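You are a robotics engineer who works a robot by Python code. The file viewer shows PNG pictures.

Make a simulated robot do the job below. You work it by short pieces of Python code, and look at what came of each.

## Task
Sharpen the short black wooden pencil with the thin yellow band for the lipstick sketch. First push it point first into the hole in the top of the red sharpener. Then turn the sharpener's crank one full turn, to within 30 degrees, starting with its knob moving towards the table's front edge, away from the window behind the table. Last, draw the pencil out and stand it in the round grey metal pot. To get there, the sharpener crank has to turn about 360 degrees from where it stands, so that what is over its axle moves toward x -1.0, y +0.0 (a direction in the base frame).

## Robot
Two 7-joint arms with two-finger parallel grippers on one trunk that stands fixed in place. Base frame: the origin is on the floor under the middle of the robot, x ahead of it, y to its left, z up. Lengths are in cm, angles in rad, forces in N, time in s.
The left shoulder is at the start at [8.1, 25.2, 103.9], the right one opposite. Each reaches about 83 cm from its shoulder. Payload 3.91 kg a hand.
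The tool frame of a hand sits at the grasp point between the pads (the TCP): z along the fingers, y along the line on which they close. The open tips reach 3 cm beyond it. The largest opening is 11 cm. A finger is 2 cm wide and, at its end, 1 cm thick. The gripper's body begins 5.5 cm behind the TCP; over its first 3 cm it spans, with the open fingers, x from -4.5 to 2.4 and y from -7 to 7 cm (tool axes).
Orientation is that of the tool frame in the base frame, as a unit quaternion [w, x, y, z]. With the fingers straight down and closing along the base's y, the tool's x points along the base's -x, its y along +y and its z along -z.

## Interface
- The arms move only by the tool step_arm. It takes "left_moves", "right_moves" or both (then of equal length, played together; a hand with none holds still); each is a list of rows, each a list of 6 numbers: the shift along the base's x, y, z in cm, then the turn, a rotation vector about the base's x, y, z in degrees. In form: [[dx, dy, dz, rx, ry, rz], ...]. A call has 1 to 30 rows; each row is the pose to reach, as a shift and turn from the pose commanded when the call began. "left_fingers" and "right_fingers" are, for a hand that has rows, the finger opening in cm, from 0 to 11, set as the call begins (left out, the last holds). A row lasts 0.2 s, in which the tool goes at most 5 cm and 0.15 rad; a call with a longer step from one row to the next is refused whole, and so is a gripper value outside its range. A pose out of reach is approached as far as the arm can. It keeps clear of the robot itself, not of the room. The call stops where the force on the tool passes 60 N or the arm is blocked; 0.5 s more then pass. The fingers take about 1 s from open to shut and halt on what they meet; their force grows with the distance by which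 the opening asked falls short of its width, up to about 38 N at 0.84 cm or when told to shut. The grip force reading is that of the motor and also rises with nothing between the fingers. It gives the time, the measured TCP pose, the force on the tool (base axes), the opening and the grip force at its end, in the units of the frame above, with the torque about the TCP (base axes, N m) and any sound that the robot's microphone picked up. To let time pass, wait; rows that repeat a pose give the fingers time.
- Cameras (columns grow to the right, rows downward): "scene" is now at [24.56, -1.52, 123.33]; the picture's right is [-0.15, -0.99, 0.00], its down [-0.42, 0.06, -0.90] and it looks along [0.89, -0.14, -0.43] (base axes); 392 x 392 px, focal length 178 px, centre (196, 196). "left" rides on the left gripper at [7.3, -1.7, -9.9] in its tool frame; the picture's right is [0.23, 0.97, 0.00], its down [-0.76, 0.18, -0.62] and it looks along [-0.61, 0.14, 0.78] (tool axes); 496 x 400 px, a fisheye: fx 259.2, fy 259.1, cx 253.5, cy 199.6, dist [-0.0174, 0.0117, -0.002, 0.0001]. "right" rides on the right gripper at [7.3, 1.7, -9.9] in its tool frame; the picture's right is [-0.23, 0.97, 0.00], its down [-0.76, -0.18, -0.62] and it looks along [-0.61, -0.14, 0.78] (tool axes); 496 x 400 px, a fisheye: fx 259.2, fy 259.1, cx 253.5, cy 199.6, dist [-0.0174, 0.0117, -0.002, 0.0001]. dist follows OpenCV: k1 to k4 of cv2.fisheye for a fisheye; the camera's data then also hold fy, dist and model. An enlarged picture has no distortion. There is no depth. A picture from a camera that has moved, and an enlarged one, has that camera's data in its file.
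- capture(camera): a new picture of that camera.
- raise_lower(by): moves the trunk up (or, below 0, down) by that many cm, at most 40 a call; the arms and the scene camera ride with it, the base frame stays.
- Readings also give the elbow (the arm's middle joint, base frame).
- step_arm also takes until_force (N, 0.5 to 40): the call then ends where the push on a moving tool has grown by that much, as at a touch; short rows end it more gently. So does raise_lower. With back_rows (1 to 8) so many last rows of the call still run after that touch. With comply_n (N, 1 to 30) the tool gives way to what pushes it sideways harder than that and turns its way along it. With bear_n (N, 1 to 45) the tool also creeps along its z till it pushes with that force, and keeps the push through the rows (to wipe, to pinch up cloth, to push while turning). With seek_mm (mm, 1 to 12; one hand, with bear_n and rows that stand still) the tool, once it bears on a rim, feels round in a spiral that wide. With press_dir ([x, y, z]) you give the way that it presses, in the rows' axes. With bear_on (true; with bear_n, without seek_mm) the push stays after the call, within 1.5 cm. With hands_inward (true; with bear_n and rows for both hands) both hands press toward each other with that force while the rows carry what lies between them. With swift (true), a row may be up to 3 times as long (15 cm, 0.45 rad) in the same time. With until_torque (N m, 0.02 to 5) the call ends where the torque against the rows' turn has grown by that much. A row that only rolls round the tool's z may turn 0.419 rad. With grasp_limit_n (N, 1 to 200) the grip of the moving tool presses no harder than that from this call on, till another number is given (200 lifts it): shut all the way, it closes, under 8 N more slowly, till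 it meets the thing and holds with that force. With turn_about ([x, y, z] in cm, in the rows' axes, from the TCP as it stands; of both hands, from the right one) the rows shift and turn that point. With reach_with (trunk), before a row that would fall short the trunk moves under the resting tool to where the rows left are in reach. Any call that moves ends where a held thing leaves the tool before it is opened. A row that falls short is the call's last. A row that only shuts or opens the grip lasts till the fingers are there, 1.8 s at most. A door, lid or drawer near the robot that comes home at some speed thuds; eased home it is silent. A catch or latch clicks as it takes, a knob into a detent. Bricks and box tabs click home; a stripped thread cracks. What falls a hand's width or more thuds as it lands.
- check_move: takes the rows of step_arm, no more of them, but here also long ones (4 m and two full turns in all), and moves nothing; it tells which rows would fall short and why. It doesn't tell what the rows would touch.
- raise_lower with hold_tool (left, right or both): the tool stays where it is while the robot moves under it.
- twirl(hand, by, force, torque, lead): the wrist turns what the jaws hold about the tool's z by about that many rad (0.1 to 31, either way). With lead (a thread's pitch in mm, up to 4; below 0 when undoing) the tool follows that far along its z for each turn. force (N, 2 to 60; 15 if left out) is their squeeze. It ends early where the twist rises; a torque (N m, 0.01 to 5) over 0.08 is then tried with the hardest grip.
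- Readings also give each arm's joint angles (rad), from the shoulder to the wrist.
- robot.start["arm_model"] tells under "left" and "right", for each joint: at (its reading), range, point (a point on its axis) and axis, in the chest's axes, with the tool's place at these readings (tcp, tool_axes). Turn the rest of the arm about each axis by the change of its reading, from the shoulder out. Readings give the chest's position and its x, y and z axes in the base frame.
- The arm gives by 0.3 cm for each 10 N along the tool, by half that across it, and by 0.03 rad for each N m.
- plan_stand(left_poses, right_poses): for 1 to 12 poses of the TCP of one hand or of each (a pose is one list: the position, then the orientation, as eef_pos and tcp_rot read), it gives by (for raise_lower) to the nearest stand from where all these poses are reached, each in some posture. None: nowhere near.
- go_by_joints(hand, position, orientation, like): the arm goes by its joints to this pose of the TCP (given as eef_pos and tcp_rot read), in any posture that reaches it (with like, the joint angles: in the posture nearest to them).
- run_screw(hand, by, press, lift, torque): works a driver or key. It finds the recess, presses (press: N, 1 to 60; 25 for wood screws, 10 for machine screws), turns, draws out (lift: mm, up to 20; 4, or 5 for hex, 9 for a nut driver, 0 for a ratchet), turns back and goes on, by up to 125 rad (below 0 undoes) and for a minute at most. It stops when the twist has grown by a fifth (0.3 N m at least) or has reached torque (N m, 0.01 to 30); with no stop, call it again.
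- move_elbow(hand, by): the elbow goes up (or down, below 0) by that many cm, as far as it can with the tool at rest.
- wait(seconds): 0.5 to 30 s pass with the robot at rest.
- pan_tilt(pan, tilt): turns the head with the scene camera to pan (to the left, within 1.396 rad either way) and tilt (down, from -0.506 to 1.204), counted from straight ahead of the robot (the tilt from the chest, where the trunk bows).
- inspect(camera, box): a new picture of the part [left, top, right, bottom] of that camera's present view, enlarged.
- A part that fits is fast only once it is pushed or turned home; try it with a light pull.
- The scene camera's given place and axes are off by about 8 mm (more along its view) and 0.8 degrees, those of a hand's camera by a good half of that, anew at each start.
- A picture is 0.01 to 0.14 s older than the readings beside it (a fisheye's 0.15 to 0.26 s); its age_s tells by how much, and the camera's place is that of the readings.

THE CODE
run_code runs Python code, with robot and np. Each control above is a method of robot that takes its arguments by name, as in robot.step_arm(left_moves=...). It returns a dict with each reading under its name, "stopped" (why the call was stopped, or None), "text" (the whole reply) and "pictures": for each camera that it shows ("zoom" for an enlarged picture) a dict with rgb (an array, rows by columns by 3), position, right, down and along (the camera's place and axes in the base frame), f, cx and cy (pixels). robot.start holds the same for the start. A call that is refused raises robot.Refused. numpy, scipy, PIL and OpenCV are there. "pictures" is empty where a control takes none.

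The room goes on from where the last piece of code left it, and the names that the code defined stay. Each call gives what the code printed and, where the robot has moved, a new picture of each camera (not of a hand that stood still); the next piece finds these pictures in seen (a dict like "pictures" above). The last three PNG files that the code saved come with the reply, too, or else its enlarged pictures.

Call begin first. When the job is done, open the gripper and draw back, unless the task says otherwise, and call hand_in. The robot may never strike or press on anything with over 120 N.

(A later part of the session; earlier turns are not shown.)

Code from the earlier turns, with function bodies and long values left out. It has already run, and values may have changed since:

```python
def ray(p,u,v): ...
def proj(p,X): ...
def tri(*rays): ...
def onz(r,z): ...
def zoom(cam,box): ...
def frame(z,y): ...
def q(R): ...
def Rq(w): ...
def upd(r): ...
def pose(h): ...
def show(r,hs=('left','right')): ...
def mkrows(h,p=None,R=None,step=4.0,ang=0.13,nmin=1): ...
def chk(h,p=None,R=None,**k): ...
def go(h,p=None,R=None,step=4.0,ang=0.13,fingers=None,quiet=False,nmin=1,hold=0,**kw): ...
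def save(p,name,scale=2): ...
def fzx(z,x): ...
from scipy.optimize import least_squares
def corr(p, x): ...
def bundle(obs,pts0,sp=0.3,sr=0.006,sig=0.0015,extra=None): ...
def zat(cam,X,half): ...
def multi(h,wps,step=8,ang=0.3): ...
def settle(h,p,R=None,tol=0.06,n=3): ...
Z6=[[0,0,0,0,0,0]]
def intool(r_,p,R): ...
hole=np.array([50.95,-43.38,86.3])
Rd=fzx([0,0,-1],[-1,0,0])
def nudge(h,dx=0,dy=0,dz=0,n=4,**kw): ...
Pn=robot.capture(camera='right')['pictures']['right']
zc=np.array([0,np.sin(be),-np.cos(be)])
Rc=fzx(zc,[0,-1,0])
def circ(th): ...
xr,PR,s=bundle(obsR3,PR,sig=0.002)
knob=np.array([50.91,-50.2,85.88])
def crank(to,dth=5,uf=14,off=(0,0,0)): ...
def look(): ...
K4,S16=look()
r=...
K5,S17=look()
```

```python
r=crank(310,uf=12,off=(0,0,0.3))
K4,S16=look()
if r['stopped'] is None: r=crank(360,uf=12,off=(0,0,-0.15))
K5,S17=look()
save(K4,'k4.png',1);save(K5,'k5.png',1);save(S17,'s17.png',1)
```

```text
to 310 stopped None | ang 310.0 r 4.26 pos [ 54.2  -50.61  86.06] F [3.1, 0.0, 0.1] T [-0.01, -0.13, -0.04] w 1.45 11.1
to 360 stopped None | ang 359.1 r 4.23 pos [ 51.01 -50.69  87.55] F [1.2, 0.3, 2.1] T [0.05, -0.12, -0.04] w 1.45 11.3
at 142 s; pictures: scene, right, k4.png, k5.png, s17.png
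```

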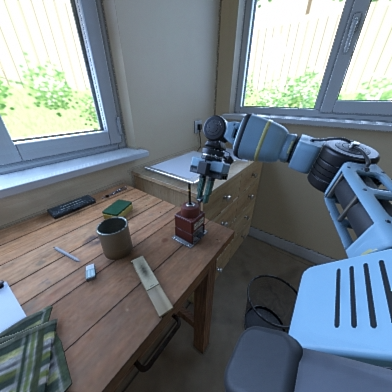

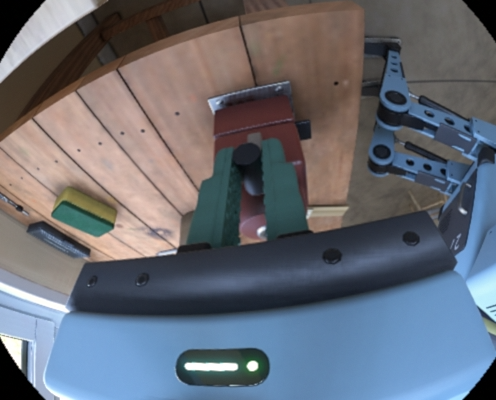

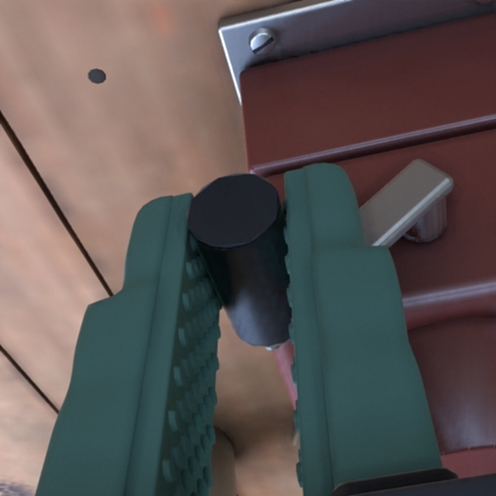

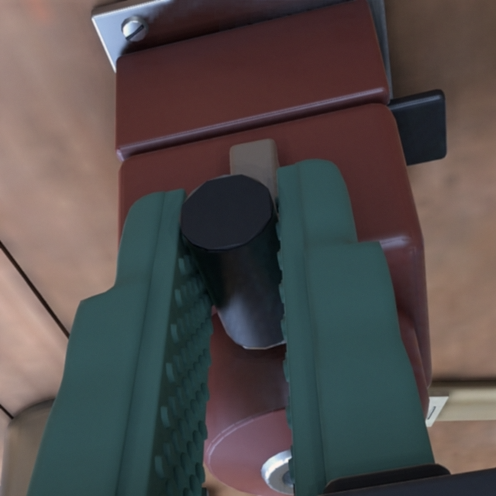

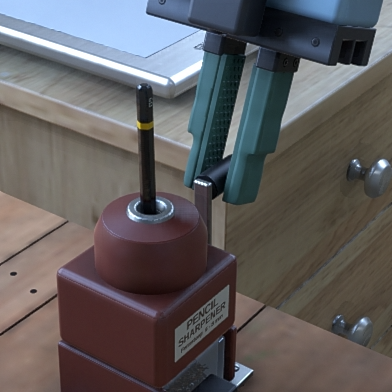

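```python
r=upd(robot.step_arm(right_moves=Z6*5,right_fingers=4)); show(r,('right',))
p,R=pose('right')
r=go('right',p-5*zc,Rc,step=1,hold=1)
r=upd(robot.wait(seconds=2))
K6=zat('right',knob+[0,1,-1],70); S18=zat('scene',[50.9,-48,84],33)
print(proj(corr(K6,xr),PR['kend']),proj(corr(K6,xr),PR['abot']))
```

```text
t 143.1 stopped None
  right pos [50.99, -50.68, 87.32] rot [-0.122, 0.697, -0.696, -0.12] F [0.7, 0.1, 0.4] T [0.01, 0.03, 0.01] w 4.06 gf 0.1
     j [-0.216, 1.866, 1.012, 1.393, 2.079, -1.663, -1.461] elb [20.52, -56.53, 100.82]
  | right joints allow a turn about the tool's z of: [4.538, -1.571]
  | trunk travel left (down, up): [-20.2, 31.2]
  | chest position: [8.44, 0.11, 95.69]
t 144.5 stopped None
  right pos [50.92, -52.26, 91.96] rot [-0.123, 0.697, -0.696, -0.124] F [-0.1, 0.2, -1.2] T [0.02, -0.02, 0.02] w 4.06 gf 0.1
     j [-0.157, 1.913, 1.03, 1.267, 2.103, -1.782, -1.499] elb [21.05, -55.61, 102.59]
  | right joints allow a turn about the tool's z of: [4.887, -1.396]
  | trunk travel left (down, up): [-20.2, 31.2]
  | chest position: [8.44, 0.11, 95.69]
[225.542 223.934] [239.868 192.015]
at 146 s; pictures: scene, right, 374_zoom.png, 376_zoom.png
```

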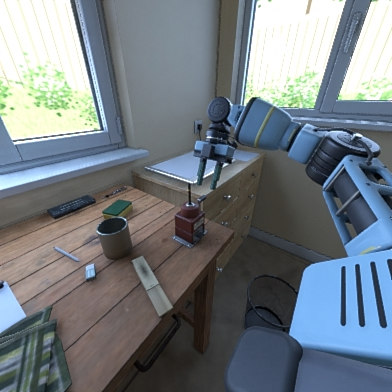

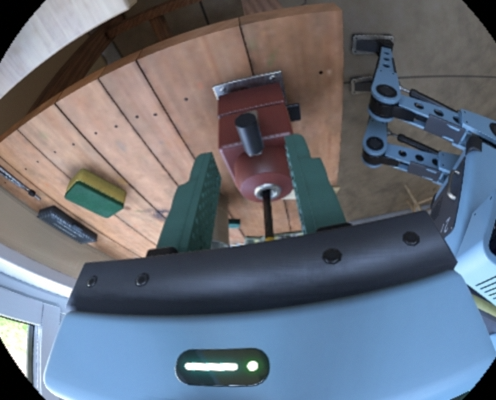

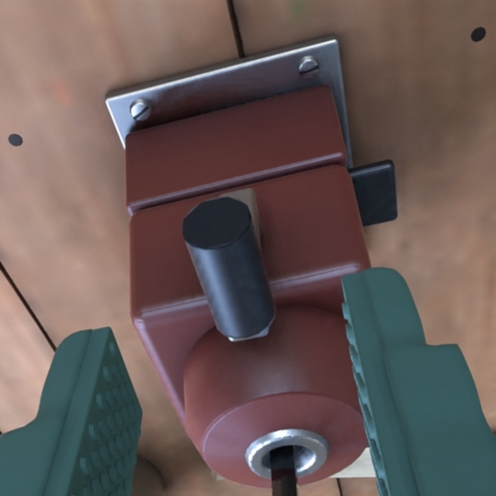

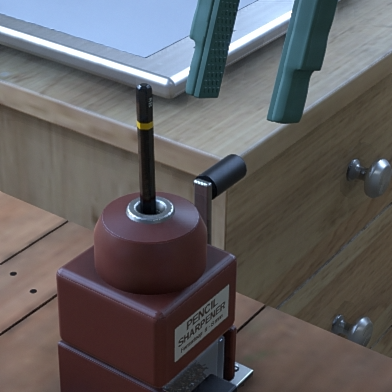

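```python
r=go('right',[51,-53,100],Rc,step=2,quiet=True)
r=go('right',[52,-44,102],Rd,step=2,quiet=True)
pot=np.array([62.8,-26,83.5])
chk('right',[60,-29,96],Rd)
r=go('right',[58,-29,101],Rd,step=3,hold=2)
Q1=zat('right',pot,60)
r=go('right',[66,-27,94],Rd,step=2,hold=2)
Q2=zat('right',pot,70)
r=upd(robot.pan_tilt(pan=-0.6,tilt=0.55))
Q3=zat('scene',pot-[0,0,3],33)
```

```text
check 5 every row is in reach
t 152.6 stopped None
  right pos [57.83, -28.9, 100.87] rot [0.0, 0.0, 1.0, 0.0] F [-0.4, -0.2, -0.7] T [0.02, 0.01, 0.01] w 4.06 gf 0.1
     j [-0.068, 2.522, 0.979, 1.321, 2.204, -1.695, 0.541] elb [30.84, -42.5, 114.04]
  | right joints allow a turn about the tool's z of: [2.443, -3.665]
  | trunk travel left (down, up): [-20.2, 31.2]
  | chest position: [8.57, -0.08, 95.65]
t 154.1 stopped None
  right pos [63.52, -27.64, 95.99] rot [-0.001, 0.001, 1.0, 0.001] F [0.2, -0.7, -0.3] T [-0.03, 0.02, -0.02] w 4.06 gf 0.1
     j [-0.555, 2.56, 1.614, 1.121, 1.738, -1.901, 0.576] elb [37.51, -41.07, 104.76]
  | right hand out of reach, approached as far as the arm can: row 5 (row 5: joint 2 at its end (1 is at the shoulder); short by 1.6 cm and 0.0 rad)
  | right joints allow a turn about the tool's z of: [2.443, -3.491]
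  | trunk travel left (down, up): [-20.2, 31.2]
  | chest position: [8.46, 0.0, 95.97]
at 155 s; pictures: scene, right, 383_zoom.png, 386_zoom.png, 389_zoom.png
```

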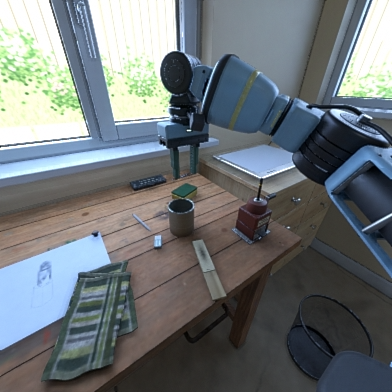

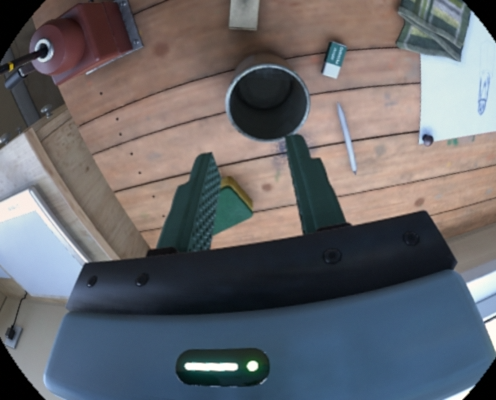

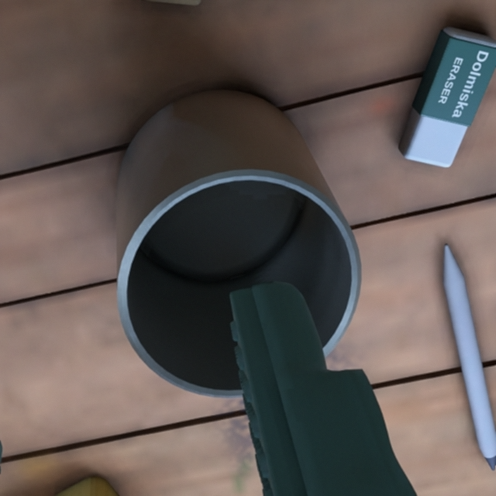

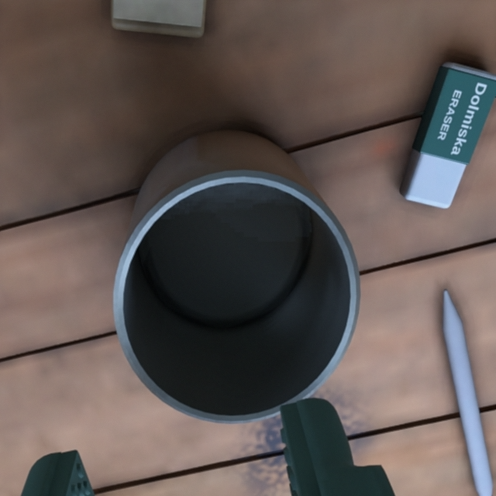

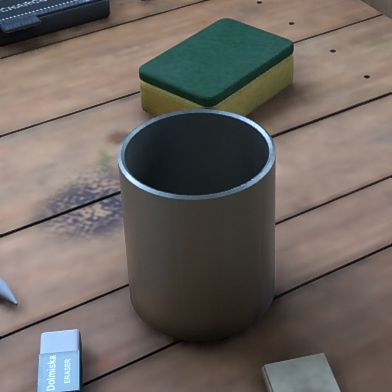

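```python
rim=[(Q2,[(236,171),(114,297),(360,295),(236,423),(150,207),(325,208),(150,385)]),
     (Q1,[(240,169),(117,285),(361,275),(225,396),(155,207),(325,200),(150,365)]),
     (Pn,[(401,144),(425.5,165),(395,191.5),(377,170)])]
def f(x):
    res=[]
    for p,pts in rim:
        for uv in pts:
            o,dd=ray(corr(p,xr),*uv); X=o+dd*(x[2]-o[2])/dd[2]; res.append(np.hypot(X[0]-x[0],X[1]-x[1])-x[3])
    return res
s=least_squares(f,[63,-26,83.5,3.5]); print(s.x,np.round(s.fun,2))
pot=s.x[:3]; potr=s.x[3]
for z in (75.3,75.6,76): print(z,[round(float(np.linalg.norm(onz(ray(corr(Q2,xr),*uv),z)[:2]-pot[:2])),2) for uv in ((225,326),(140,250),(313,235),(165,303),(285,297))])
for dz in (0,):
    for zz in (85,88,100):
        print(zz,robot.plan_stand(right_poses=[[pot[0],pot[1],zz]+q(Rd)])['text'])
print(robot.check_move(right_moves=multi('right',[([pot[0],pot[1],98],Rd),([pot[0],pot[1],85],Rd)],step=2))['text'])
```

```text
[ 63.735 -25.992  83.653   3.827] [-0.02  0.07 -0.09 -0.    0.11 -0.12 -0.06  0.   -0.07  0.14  0.01 -0.06
 -0.01 -0.1  -0.    0.06  0.02  0.1 ]
75.3 [3.33, 3.55, 3.45, 3.48, 3.27]
75.6 [3.22, 3.53, 3.41, 3.42, 3.19]
76 [3.09, 3.5, 3.36, 3.33, 3.07]
85 by: 0.0
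88 by: 0.0
100 by: 10.0
right hand would fall short: row 1, 2, 3, 4 (row 1: joint 2 at its end (1 is at the shoulder); short by 1.2 cm and 0.0 rad; another posture of the arm reaches the last pose; with reach_with the robot looks for a place from which the rows are in reach)
at 155 s; pictures: scene
```

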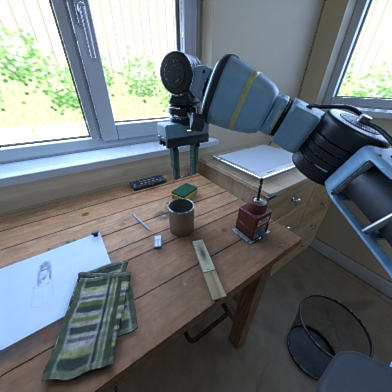

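```python
r=upd(robot.step_arm(right_moves=[[-2*i,-0.5*i,1.2*i,0,0,0] for i in range(1,5)])); show(r,('right',))
r=go('right',[51,-43.4,101],Rd,step=2.5,hold=1,fingers=3)
r=upd(robot.pan_tilt(pan=-0.95,tilt=0.5))
r=go('right',[51,-43.4,98],Rd,step=1,hold=2)
Z11=zat('right',hole+[0,0,4],60); S19=zat('scene',hole+[0,0,4],33)
le=np.radians(9)
for az in (0,-20,20):
    hd=np.array([np.cos(np.radians(az)),np.sin(np.radians(az)),0])
    zp=np.sin(le)*hd+np.cos(le)*np.array([0,0,-1.]); Rpot=fzx(zp,-hd)
    tp=np.array([pot[0],pot[1],75.3])-0.8*hd; pp=tp-11.5*zp
    print(az,pp,robot.check_move(right_moves=multi('right',[([51,-43.4,102],Rd),(pp-12*zp,Rpot),(pp,Rpot)],step=2))['text'])
```

```text
t 156.6 stopped None
  right pos [55.58, -29.77, 101.08] rot [0.0, 0.001, 1.0, 0.002] F [-0.2, -0.2, 0.0] T [0.01, -0.01, -0.02] w 4.06 gf 0.1
     j [-0.258, 2.382, 1.368, 1.424, 1.997, -1.873, 0.686] elb [31.34, -46.12, 109.71]
  | right joints allow a turn about the tool's z of: [2.443, -3.665]
  | trunk travel left (down, up): [-20.2, 31.2]
  | chest position: [8.61, 0.02, 95.65]
t 158.5 stopped None
  right pos [50.73, -43.46, 100.86] rot [0.002, -0.004, 1.0, -0.001] F [0.2, -0.7, -0.1] T [0.02, -0.02, 0.02] w 2.96 gf 0.1
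     j [0.082, 2.142, 0.949, 1.48, 2.025, -1.852, 0.375] elb [22.62, -51.99, 110.12]
  | right joints allow a turn about the tool's z of: [2.967, -3.316]
  | trunk travel left (down, up): [-20.2, 31.2]
  | chest position: [8.49, 0.03, 95.59]
t 160.8 stopped None
  right pos [51.24, -43.33, 97.84] rot [-0.001, -0.001, 1.0, 0.002] F [-0.3, 0.2, -0.8] T [0.02, -0.01, 0.02] w 2.96 gf 0.1
     j [0.051, 2.115, 0.927, 1.529, 2.009, -1.792, 0.398] elb [22.96, -52.63, 108.91]
  | right joints allow a turn about the tool's z of: [2.967, -3.491]
  | trunk travel left (down, up): [-20.2, 31.2]
  | chest position: [8.49, 0.05, 95.59]
0 [ 61.136 -25.992  86.658] every row is in reach
-20 [ 61.293 -25.103  86.658] every row is in reach
20 [ 61.293 -26.881  86.658] every row is in reach
at 161 s; pictures: scene, right, 401_zoom.png, 403_zoom.png
```

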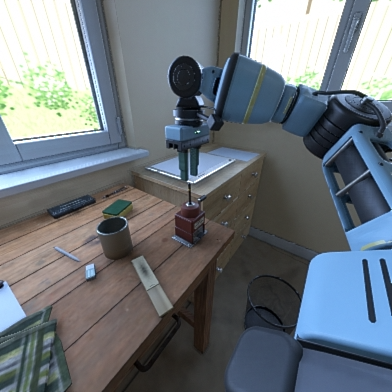

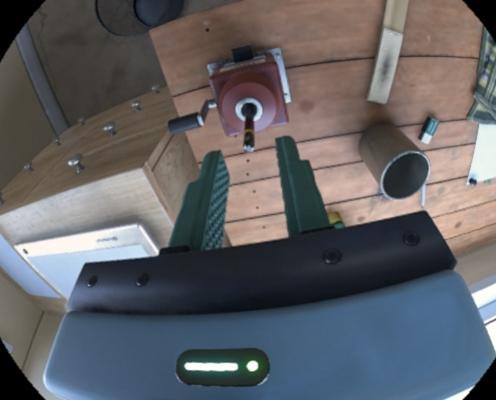

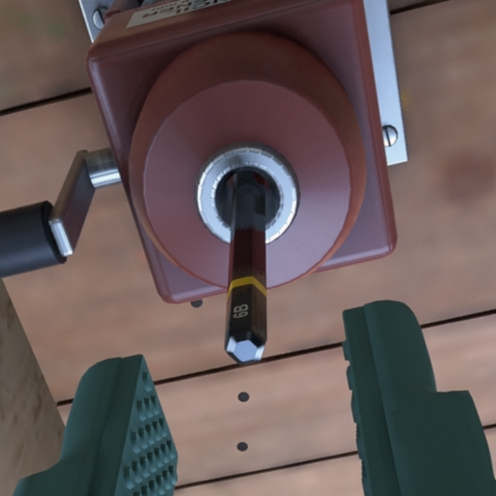

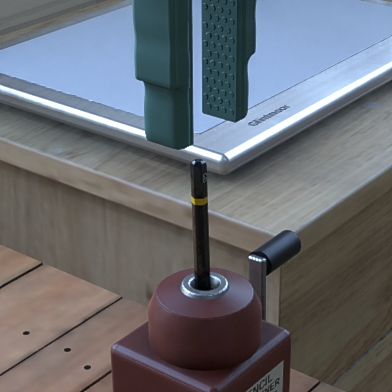

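```python
hl=PR['hole']; off=proj(S19,hl)-np.array([204,284]); print('scene off',off, 'hand',proj(corr(Z11,xr),hl))
top,res=tri(ray(corr(Z11,xr),245,350),ray(S19,199+off[0],161+off[1])); print(top,res)
ptop=np.array([top[0],top[1],top[2]+3-1.4]); 
r=go('right',ptop,Rd,step=0.5,hold=1,until_force=3)
settle('right',ptop,Rd,tol=0.1)
Z12=zat('right',hole+[0,0,5],60); S20=zat('scene',hole+[0,0,4],33)
```

```text
scene off [ -4.151 -20.398] hand [244.528 191.34 ]
[ 51.4  -43.52  93.21] [0.16, 0.16]
t 162.6 stopped None
  right pos [51.38, -43.57, 94.94] rot [0.002, 0.004, 1.0, -0.002] F [0.3, 0.8, -0.7] T [0.03, 0.01, -0.01] w 2.96 gf 0.1
     j [0.028, 2.079, 0.901, 1.59, 1.974, -1.731, 0.422] elb [22.62, -52.92, 107.88]
  | right joints allow a turn about the tool's z of: [2.793, -3.491]
  | trunk travel left (down, up): [-20.2, 31.2]
  | chest position: [8.5, 0.03, 95.59]
settled [ 51.46 -43.45  95.  ] err [0.06 0.07 0.19] [-0.23 -0.11  0.  ]
at 165 s; pictures: scene, right, 413_zoom.png, 415_zoom.png
```

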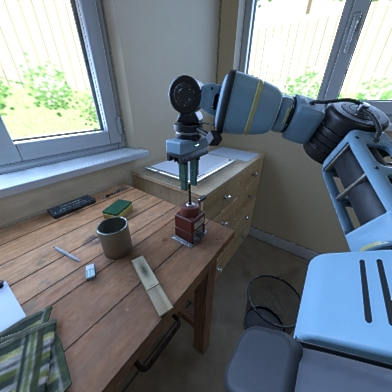

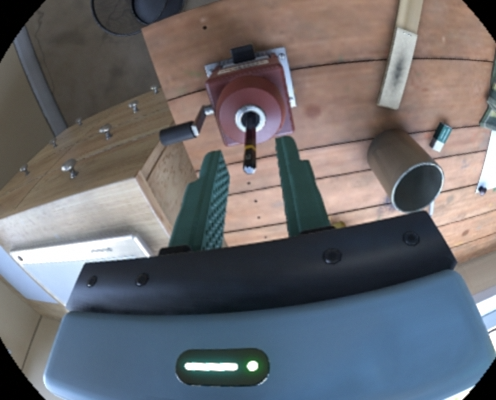

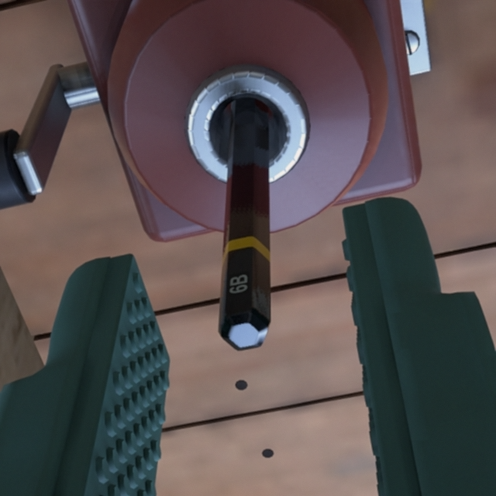

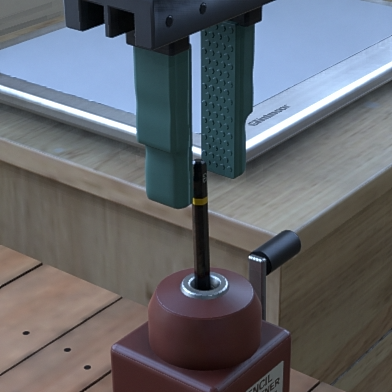

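```python
r=upd(robot.step_arm(right_moves=Z6*3,right_fingers=1.4))
r=upd(robot.step_arm(right_moves=Z6*6,right_fingers=0,grasp_limit_n=25)); show(r,('right',))
pGr,RGr=pose('right')
if 0.5<r['right_grip_width']<0.95:
    rows=[[0,0,0.25*i,0,0,0] for i in range(1,25)]
    r=upd(robot.step_arm(right_moves=rows,until_force=8)); show(r,('right',))
p,R=pose('right')
Z13=zat('right',p+R.apply([0,0,6]),60); S21=zat('scene',p+R.apply([0,0,8]),33)
```

```text
t 168.9 stopped None
  right pos [51.4, -43.42, 94.84] rot [0.001, 0.0, 1.0, -0.002] F [-0.1, 0.1, -0.1] T [-0.01, 0.05, 0.02] w 0.66 gf 34.5
     j [0.026, 2.082, 0.899, 1.59, 1.974, -1.728, 0.415] elb [22.67, -52.95, 107.72]
  | right joints allow a turn about the tool's z of: [2.967, -3.491]
  | trunk travel left (down, up): [-20.2, 31.2]
  | chest position: [8.49, 0.04, 95.59]
t 174.1 stopped None
  right pos [51.33, -43.45, 100.98] rot [0.001, 0.0, 1.0, -0.002] F [-0.2, 0.2, -0.3] T [0.03, -0.01, 0.01] w 0.66 gf 34.1
     j [0.086, 2.162, 0.925, 1.457, 2.035, -1.838, 0.368] elb [22.88, -51.35, 110.39]
  | right joints allow a turn about the tool's z of: [2.967, -3.316]
  | trunk travel left (down, up): [-20.2, 31.2]
  | chest position: [8.49, 0.04, 95.59]
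at 174 s; pictures: scene, right, 421_zoom.png, 423_zoom.png
```

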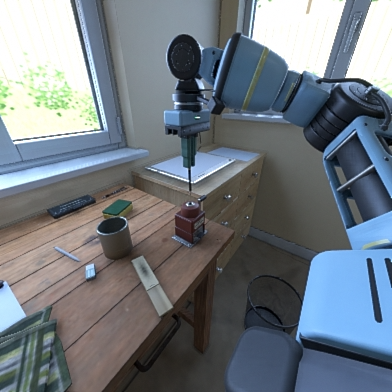

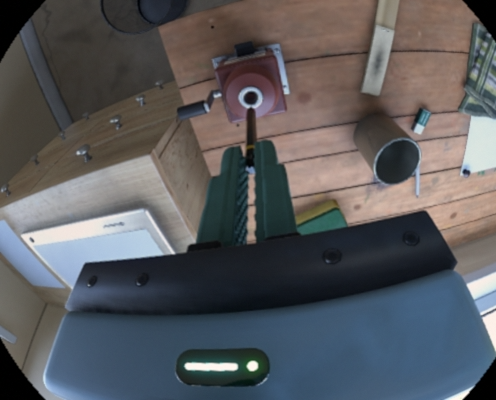

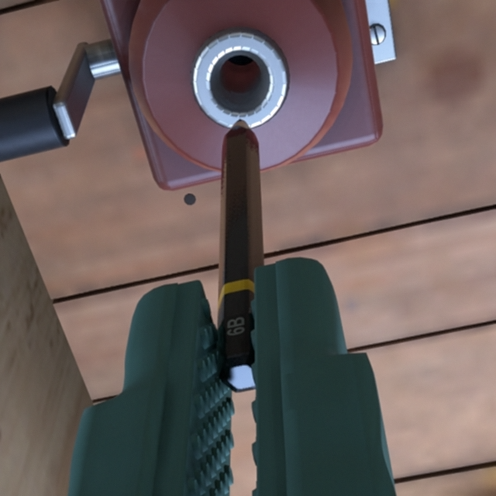

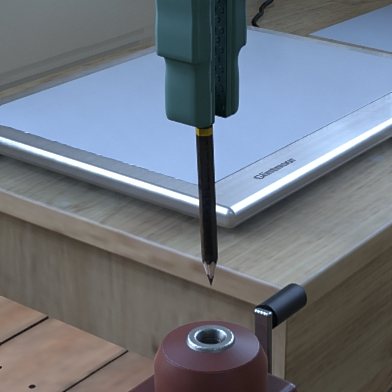

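```python
p,R=pose('right')
tt=onz(intool(ray(corr(Z13,xr),241,119),p,R),11.45); te=onz(intool(ray(corr(Z13,xr),240,378),p,R),1.65); print(tt,te)
tilt_in=np.arctan2(tt[0]-te[0],tt[2]-te[2]); print(np.degrees(tilt_in))
hd=np.array([1.,0,0]); lt=np.radians(9)+tilt_in
zp=np.sin(lt)*hd+np.cos(lt)*np.array([0,0,-1.]); Rpot=fzx(zp,-hd)
tp=np.array([pot[0],pot[1],75.3])-0.7*hd; pp=tp-Rpot.apply(tt); pax=np.array([np.sin(np.radians(9)),0,-np.cos(np.radians(9))])
pab=pp-11*pax; print(pp,pab)
r=go('right',p+[0,0,1.5],Rd,step=1,quiet=True)
print(robot.check_move(right_moves=multi('right',[(pab+[0,0,2],Rpot),(pab,Rpot),(pp,Rpot)],step=2))['text'])
r=go('right',pab+[0,0,2],Rpot,step=1.5,hold=1)
r=upd(robot.pan_tilt(pan=-0.6,tilt=0.55))
r=go('right',pab,Rpot,step=1,hold=2)
Q4=zat('right',pot,65); Q5=zat('scene',pot+[0,0,2],40)
```

```text
[ 0.41  0.09 11.45] [0.02 0.03 1.65]
2.2789356103633422
[ 61.197 -26.082  86.609] [ 59.477 -26.082  97.474]
every row is in reach
t 178.2 stopped None
  right pos [59.6, -26.09, 99.25] rot [0.101, -0.001, 0.995, -0.002] F [0.8, 0.7, -0.8] T [0.0, 0.01, -0.03] w 0.66 gf 34.6
     j [-0.073, 2.496, 1.025, 1.473, 2.061, -1.494, 0.672] elb [30.37, -43.32, 113.85]
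  | right joints allow a turn about the tool's z of: [2.269, -3.665]
  | trunk travel left (down, up): [-20.2, 31.2]
  | chest position: [8.52, 0.04, 95.54]
t 180.2 stopped None
  right pos [59.52, -26.09, 97.65] rot [0.097, -0.001, 0.995, 0.0] F [0.0, 0.2, 0.8] T [0.0, -0.01, 0.0] w 0.66 gf 34.1
     j [-0.089, 2.482, 1.012, 1.51, 2.051, -1.461, 0.688] elb [30.51, -43.69, 113.32]
  | right joints allow a turn about the tool's z of: [2.269, -3.665]
  | trunk travel left (down, up): [-20.2, 31.2]
  | chest position: [8.51, 0.04, 95.54]
at 180 s; pictures: scene, right, 431_zoom.png, 433_zoom.png
```

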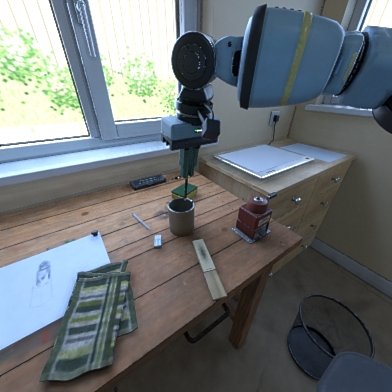

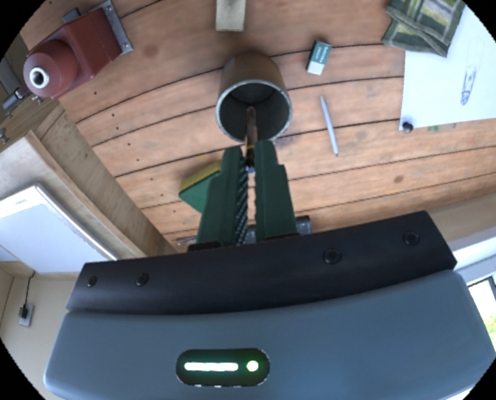

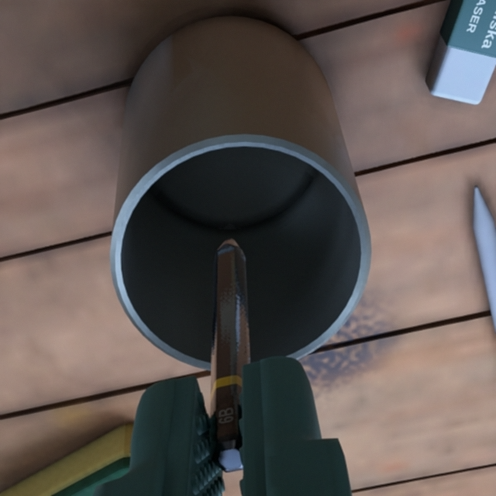

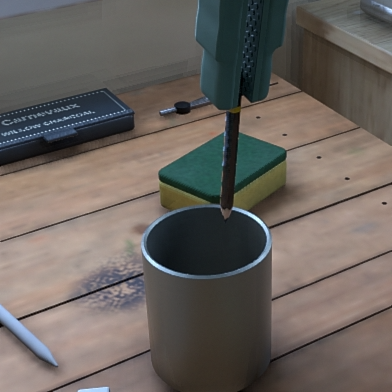

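```python
rim.append((Q4,[(240,135),(111,255),(370,245),(155,165),(325,166),(150,343),(335,335)]))
s=least_squares(f,s.x); print(s.x,np.round(s.fun,2))
r=go('right',pp-1.6*pax,Rpot,step=0.45,until_force=3,hold=1)
Q6=zat('right',pot,75); Q7=zat('scene',pot+[0,0,0],33)
```

```text
[ 63.746 -26.005  83.712   3.817] [ 0.01  0.07 -0.08 -0.04  0.13 -0.09 -0.08  0.05 -0.06  0.15 -0.03 -0.03
  0.02 -0.13  0.06  0.04 -0.03  0.13 -0.08 -0.04  0.   -0.04 -0.15  0.08
  0.13]
t 185.1 stopped None
  right pos [60.97, -26.2, 88.06] rot [0.097, -0.001, 0.995, 0.001] F [0.7, -0.9, 0.3] T [0.02, 0.0, 0.0] w 0.66 gf 34.5
     j [-0.213, 2.464, 0.937, 1.6, 1.951, -1.267, 0.744] elb [32.44, -44.31, 109.91]
  | right joints allow a turn about the tool's z of: [2.269, -3.84]
  | trunk travel left (down, up): [-20.2, 31.2]
  | chest position: [8.5, 0.04, 95.54]
at 185 s; pictures: scene, right, 437_zoom.png, 439_zoom.png
```

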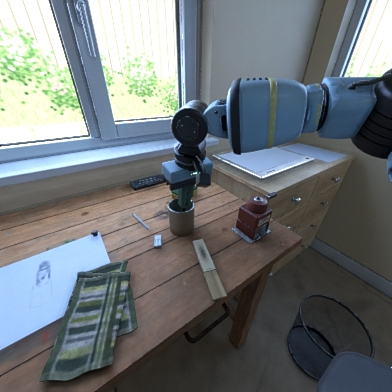

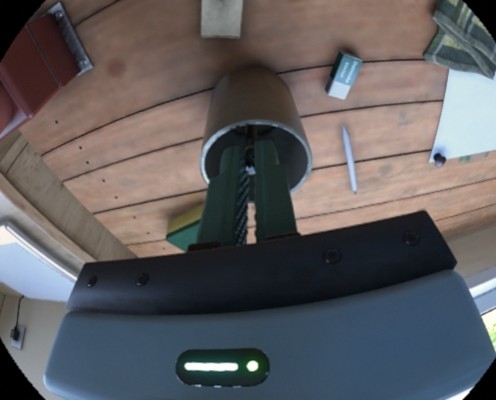

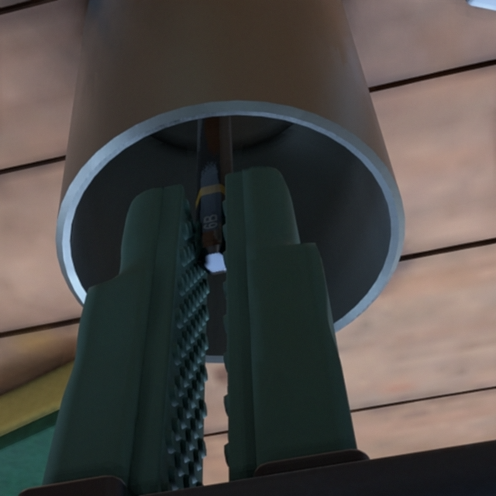

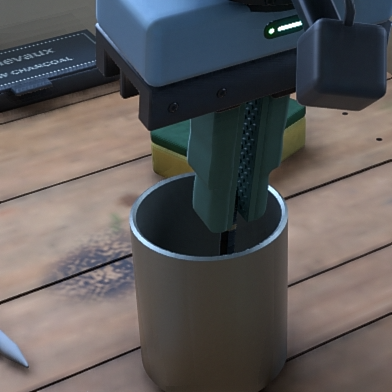

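```python
rows=[list(map(float,pax*0.1*i+np.array([0.05,0.1,0])*min(1,i/5)))+[0,0,0] for i in range(1,22)]
r=upd(robot.step_arm(right_moves=rows,until_force=2.2)); show(r,('right',))
r=upd(robot.wait(seconds=0.6)); show(r,('right',))
p,R=pose('right'); print('tip',p+R.apply(tt),'fingertip',p+R.apply([0,0,3]))
Q6=zat('right',pot,75); Q7=zat('scene',pot+[0,0,0],33)
```

```text
t 189.3 stopped stopped in row 19 (right hand): the force on the tool changed by as much as was asked; the commanded pose now lies on the row's line, as far along as the tool got
  right pos [61.2, -25.9, 86.41] rot [0.097, -0.001, 0.995, 0.001] F [0.0, 0.4, 0.3] T [0.05, -0.01, -0.02] w 0.66 gf 34.0
     j [-0.257, 2.459, 0.953, 1.609, 1.915, -1.25, 0.761] elb [33.27, -44.29, 109.18]
  | right joints allow a turn about the tool's z of: [2.269, -3.84]
  | trunk travel left (down, up): [-20.3, 31.1]
  | chest position: [8.48, 0.04, 95.61]
  | stopped in row 19 (right hand): the force on the tool changed by as much as was asked; the commanded pose now lies on the row's line, as far along as the tool got
t 189.9 stopped None
  right pos [61.21, -25.9, 86.41] rot [0.096, -0.001, 0.995, 0.001] F [0.8, 0.9, -0.9] T [-0.03, -0.01, 0.02] w 0.66 gf 34.1
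     j [-0.257, 2.459, 0.953, 1.609, 1.915, -1.25, 0.761] elb [33.27, -44.29, 109.18]
  | trunk travel left (down, up): [-20.3, 31.1]
  | chest position: [8.49, 0.04, 95.61]
tip [ 62.996 -25.786  75.093] fingertip [ 61.784 -25.893  83.465]
at 190 s; pictures: scene, right, 444_zoom.png, 446_zoom.png
```

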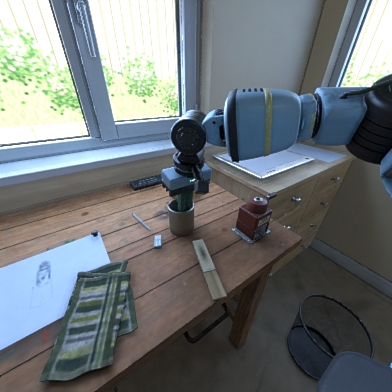

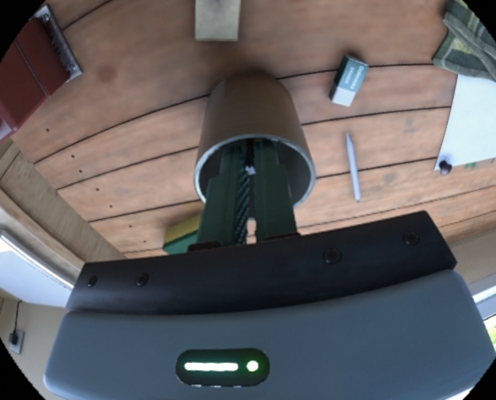

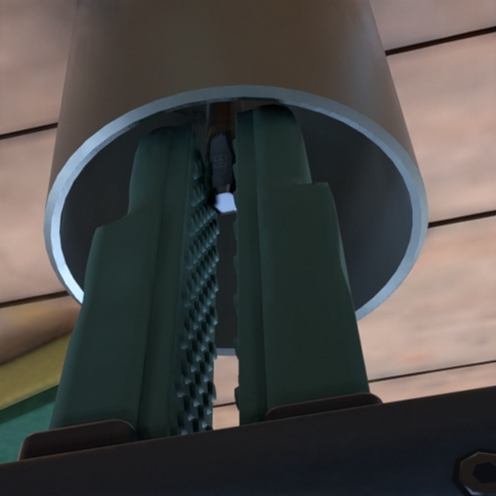

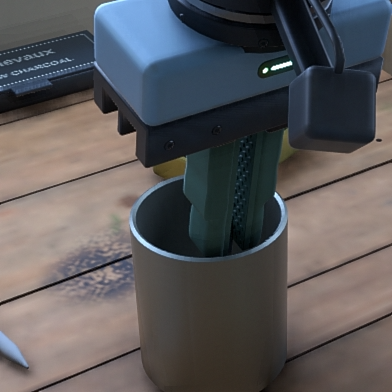

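```python
r=upd(robot.step_arm(right_moves=Z6*6,right_fingers=1.25)); show(r,('right',))
Q8=zat('right',pot,75)
rows=[[0,0,0.25*i,0,0,0] for i in range(1,13)]
r=upd(robot.step_arm(right_moves=rows,until_force=4)); show(r,('right',))
Q9=zat('right',pot,75); Q10=zat('scene',pot+[0,0,0],33)
```

```text
t 191.9 stopped None
  right pos [61.21, -25.9, 86.41] rot [0.097, -0.001, 0.995, 0.001] F [0.3, -0.4, -0.4] T [0.0, 0.03, -0.01] w 1.25 gf 0.2
     j [-0.257, 2.459, 0.953, 1.609, 1.915, -1.25, 0.761] elb [33.27, -44.29, 109.18]
  | right joints allow a turn about the tool's z of: [2.269, -3.84]
  | trunk travel left (down, up): [-20.3, 31.1]
  | chest position: [8.49, 0.04, 95.61]
t 194.8 stopped None
  right pos [61.24, -26.02, 89.4] rot [0.097, -0.001, 0.995, 0.001] F [0.0, 0.0, 0.2] T [-0.04, 0.0, 0.01] w 1.25 gf 0.1
     j [-0.218, 2.468, 0.97, 1.573, 1.955, -1.306, 0.733] elb [32.67, -43.65, 110.43]
  | right joints allow a turn about the tool's z of: [2.269, -3.665]
  | trunk travel left (down, up): [-20.3, 31.1]
  | chest position: [8.49, 0.04, 95.61]
at 195 s; pictures: scene, right, 450_zoom.png, 453_zoom.png, 455_zoom.png
```

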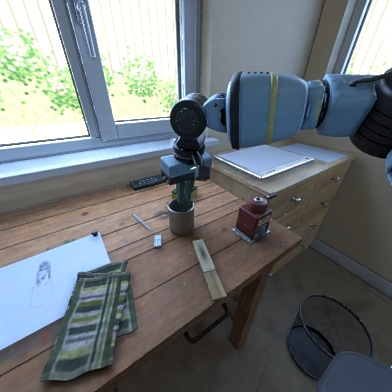

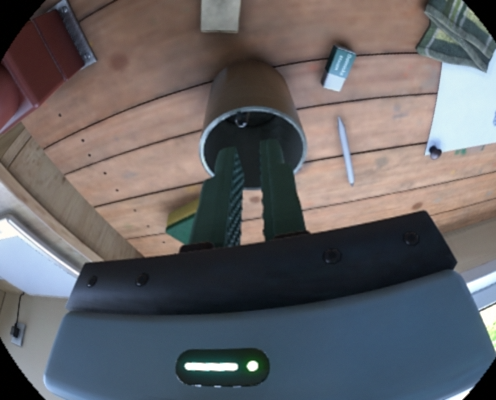

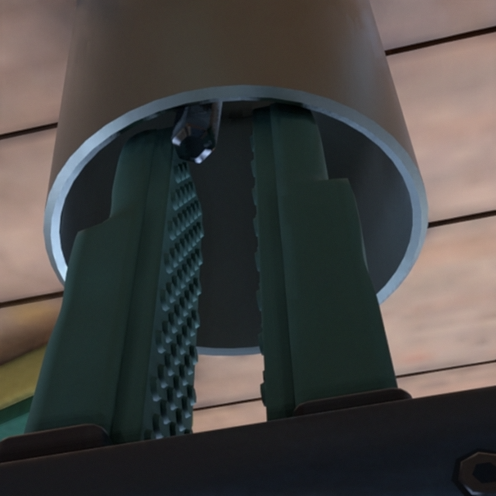

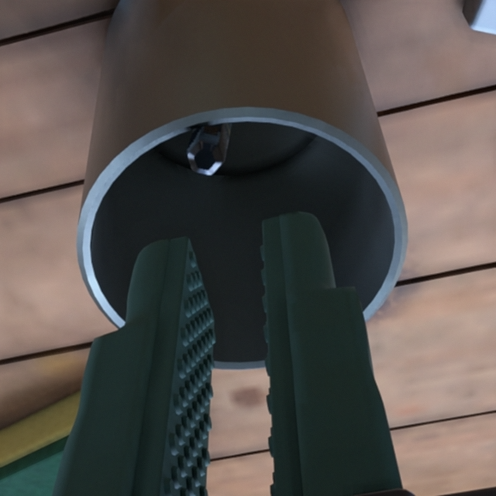

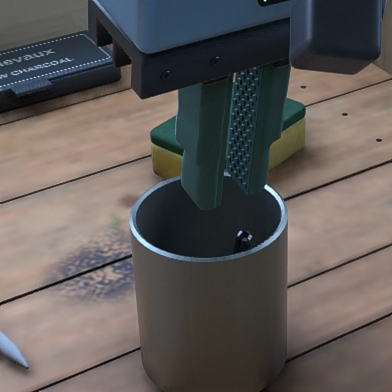

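```python
r=go('right',[59,-27,99],Rpot,step=2,fingers=8,quiet=True)
Rv=fzx([0.15,0,-1],[0,1,0])
chk('right',[60,-29,100],Rv)
r=go('right',[60,-29,100],Rv,step=2,hold=2)
r=upd(robot.wait(seconds=4))
Q11=zat('right',pot-[0,0,3],55)
chk('right',[44,-36,106],Rd)
r=go('right',[44,-36,106],Rd,step=2.5,fingers=11,hold=1)
r=upd(robot.step_arm(left_moves=Z6*4,left_fingers=11))
r=upd(robot.pan_tilt(pan=-0.35,tilt=0.5))
r=upd(robot.wait(seconds=3)); show(r)
Q12=zat('scene',pot,33); Q13=zat('right',[50.9,-46,83],50)
```

```text
check 13 every row is in reach
t 199.3 stopped None
  right pos [59.89, -28.76, 99.93] rot [0.052, 0.706, 0.705, 0.05] F [-0.2, 0.6, -0.7] T [-0.01, -0.02, 0.0] w 7.98 gf 0.0
     j [-0.07, 2.496, 0.991, 1.386, 2.105, -1.557, 2.149] elb [30.67, -43.32, 113.88]
  | right joints allow a turn about the tool's z of: [0.873, -5.236]
  | trunk travel left (down, up): [-20.3, 31.1]
  | chest position: [8.49, 0.05, 95.55]
check 13 every row is in reach
t 206.3 stopped None
  right pos [44.14, -36.02, 105.85] rot [-0.003, 0.002, 1.0, 0.002] F [-0.2, 0.6, -0.3] T [0.01, 0.0, 0.04] w 11.0 gf 0.0
     j [0.314, 2.197, 0.901, 1.686, 2.243, -1.885, 0.621] elb [19.33, -51.05, 113.71]
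  | right joints allow a turn about the tool's z of: [2.618, -3.665]
  | trunk travel left (down, up): [-20.3, 31.1]
  | chest position: [8.5, 0.05, 95.6]
t 212.1 stopped None
  left pos [51.97, 14.19, 100.73] rot [0.627, 0.467, 0.623, 0.018] F [0.5, 0.0, -1.1] T [0.02, 0.02, 0.05] w 10.97 gf 0.0
     j [2.655, 1.11, -1.613, 2.407, -2.368, 0.749, -2.606] elb [25.85, 53.7, 101.32]
  right pos [44.16, -36.03, 105.85] rot [-0.003, 0.003, 1.0, 0.002] F [0.0, 0.0, 0.3] T [-0.02, -0.01, -0.01] w 11.0 gf 0.0
     j [0.314, 2.197, 0.902, 1.686, 2.243, -1.885, 0.623] elb [19.33, -51.05, 113.71]
  | trunk travel left (down, up): [-20.3, 31.1]
  | chest position: [8.49, 0.04, 95.6]
at 212 s; pictures: scene, right, left, 462_zoom.png, 469_zoom.png, 471_zoom.png
```

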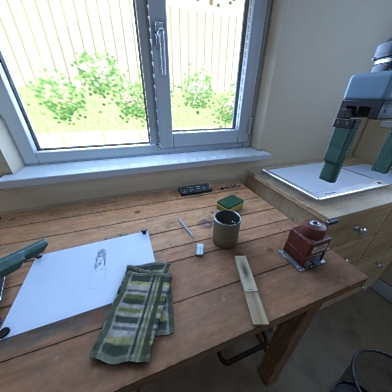

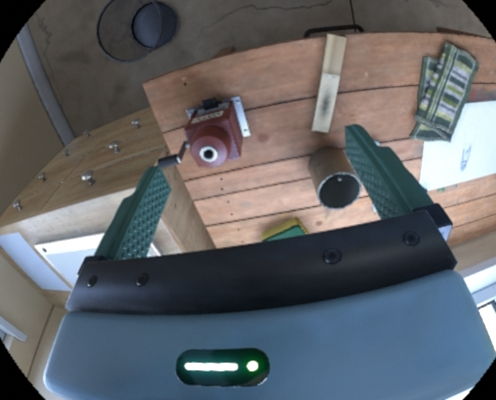

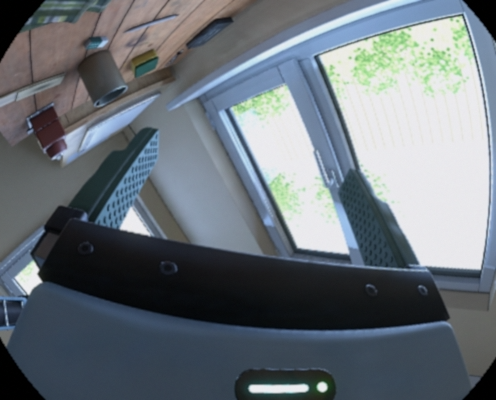

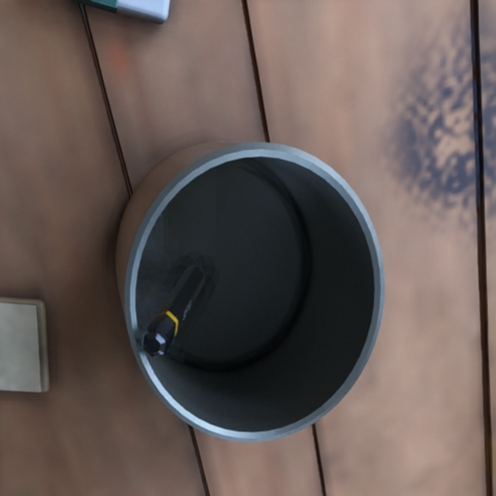

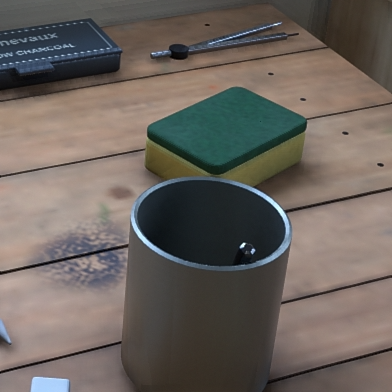

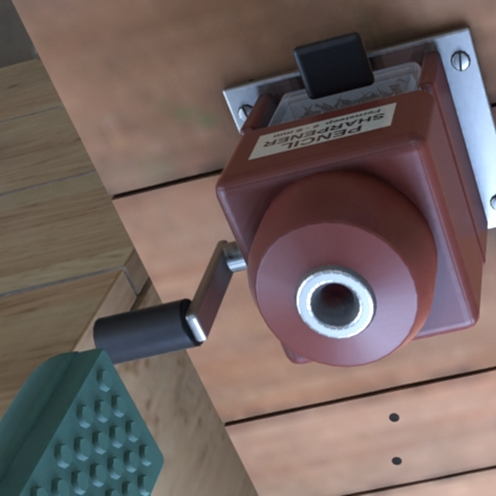

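Request:
hand_in()

```text
Handed in.
```

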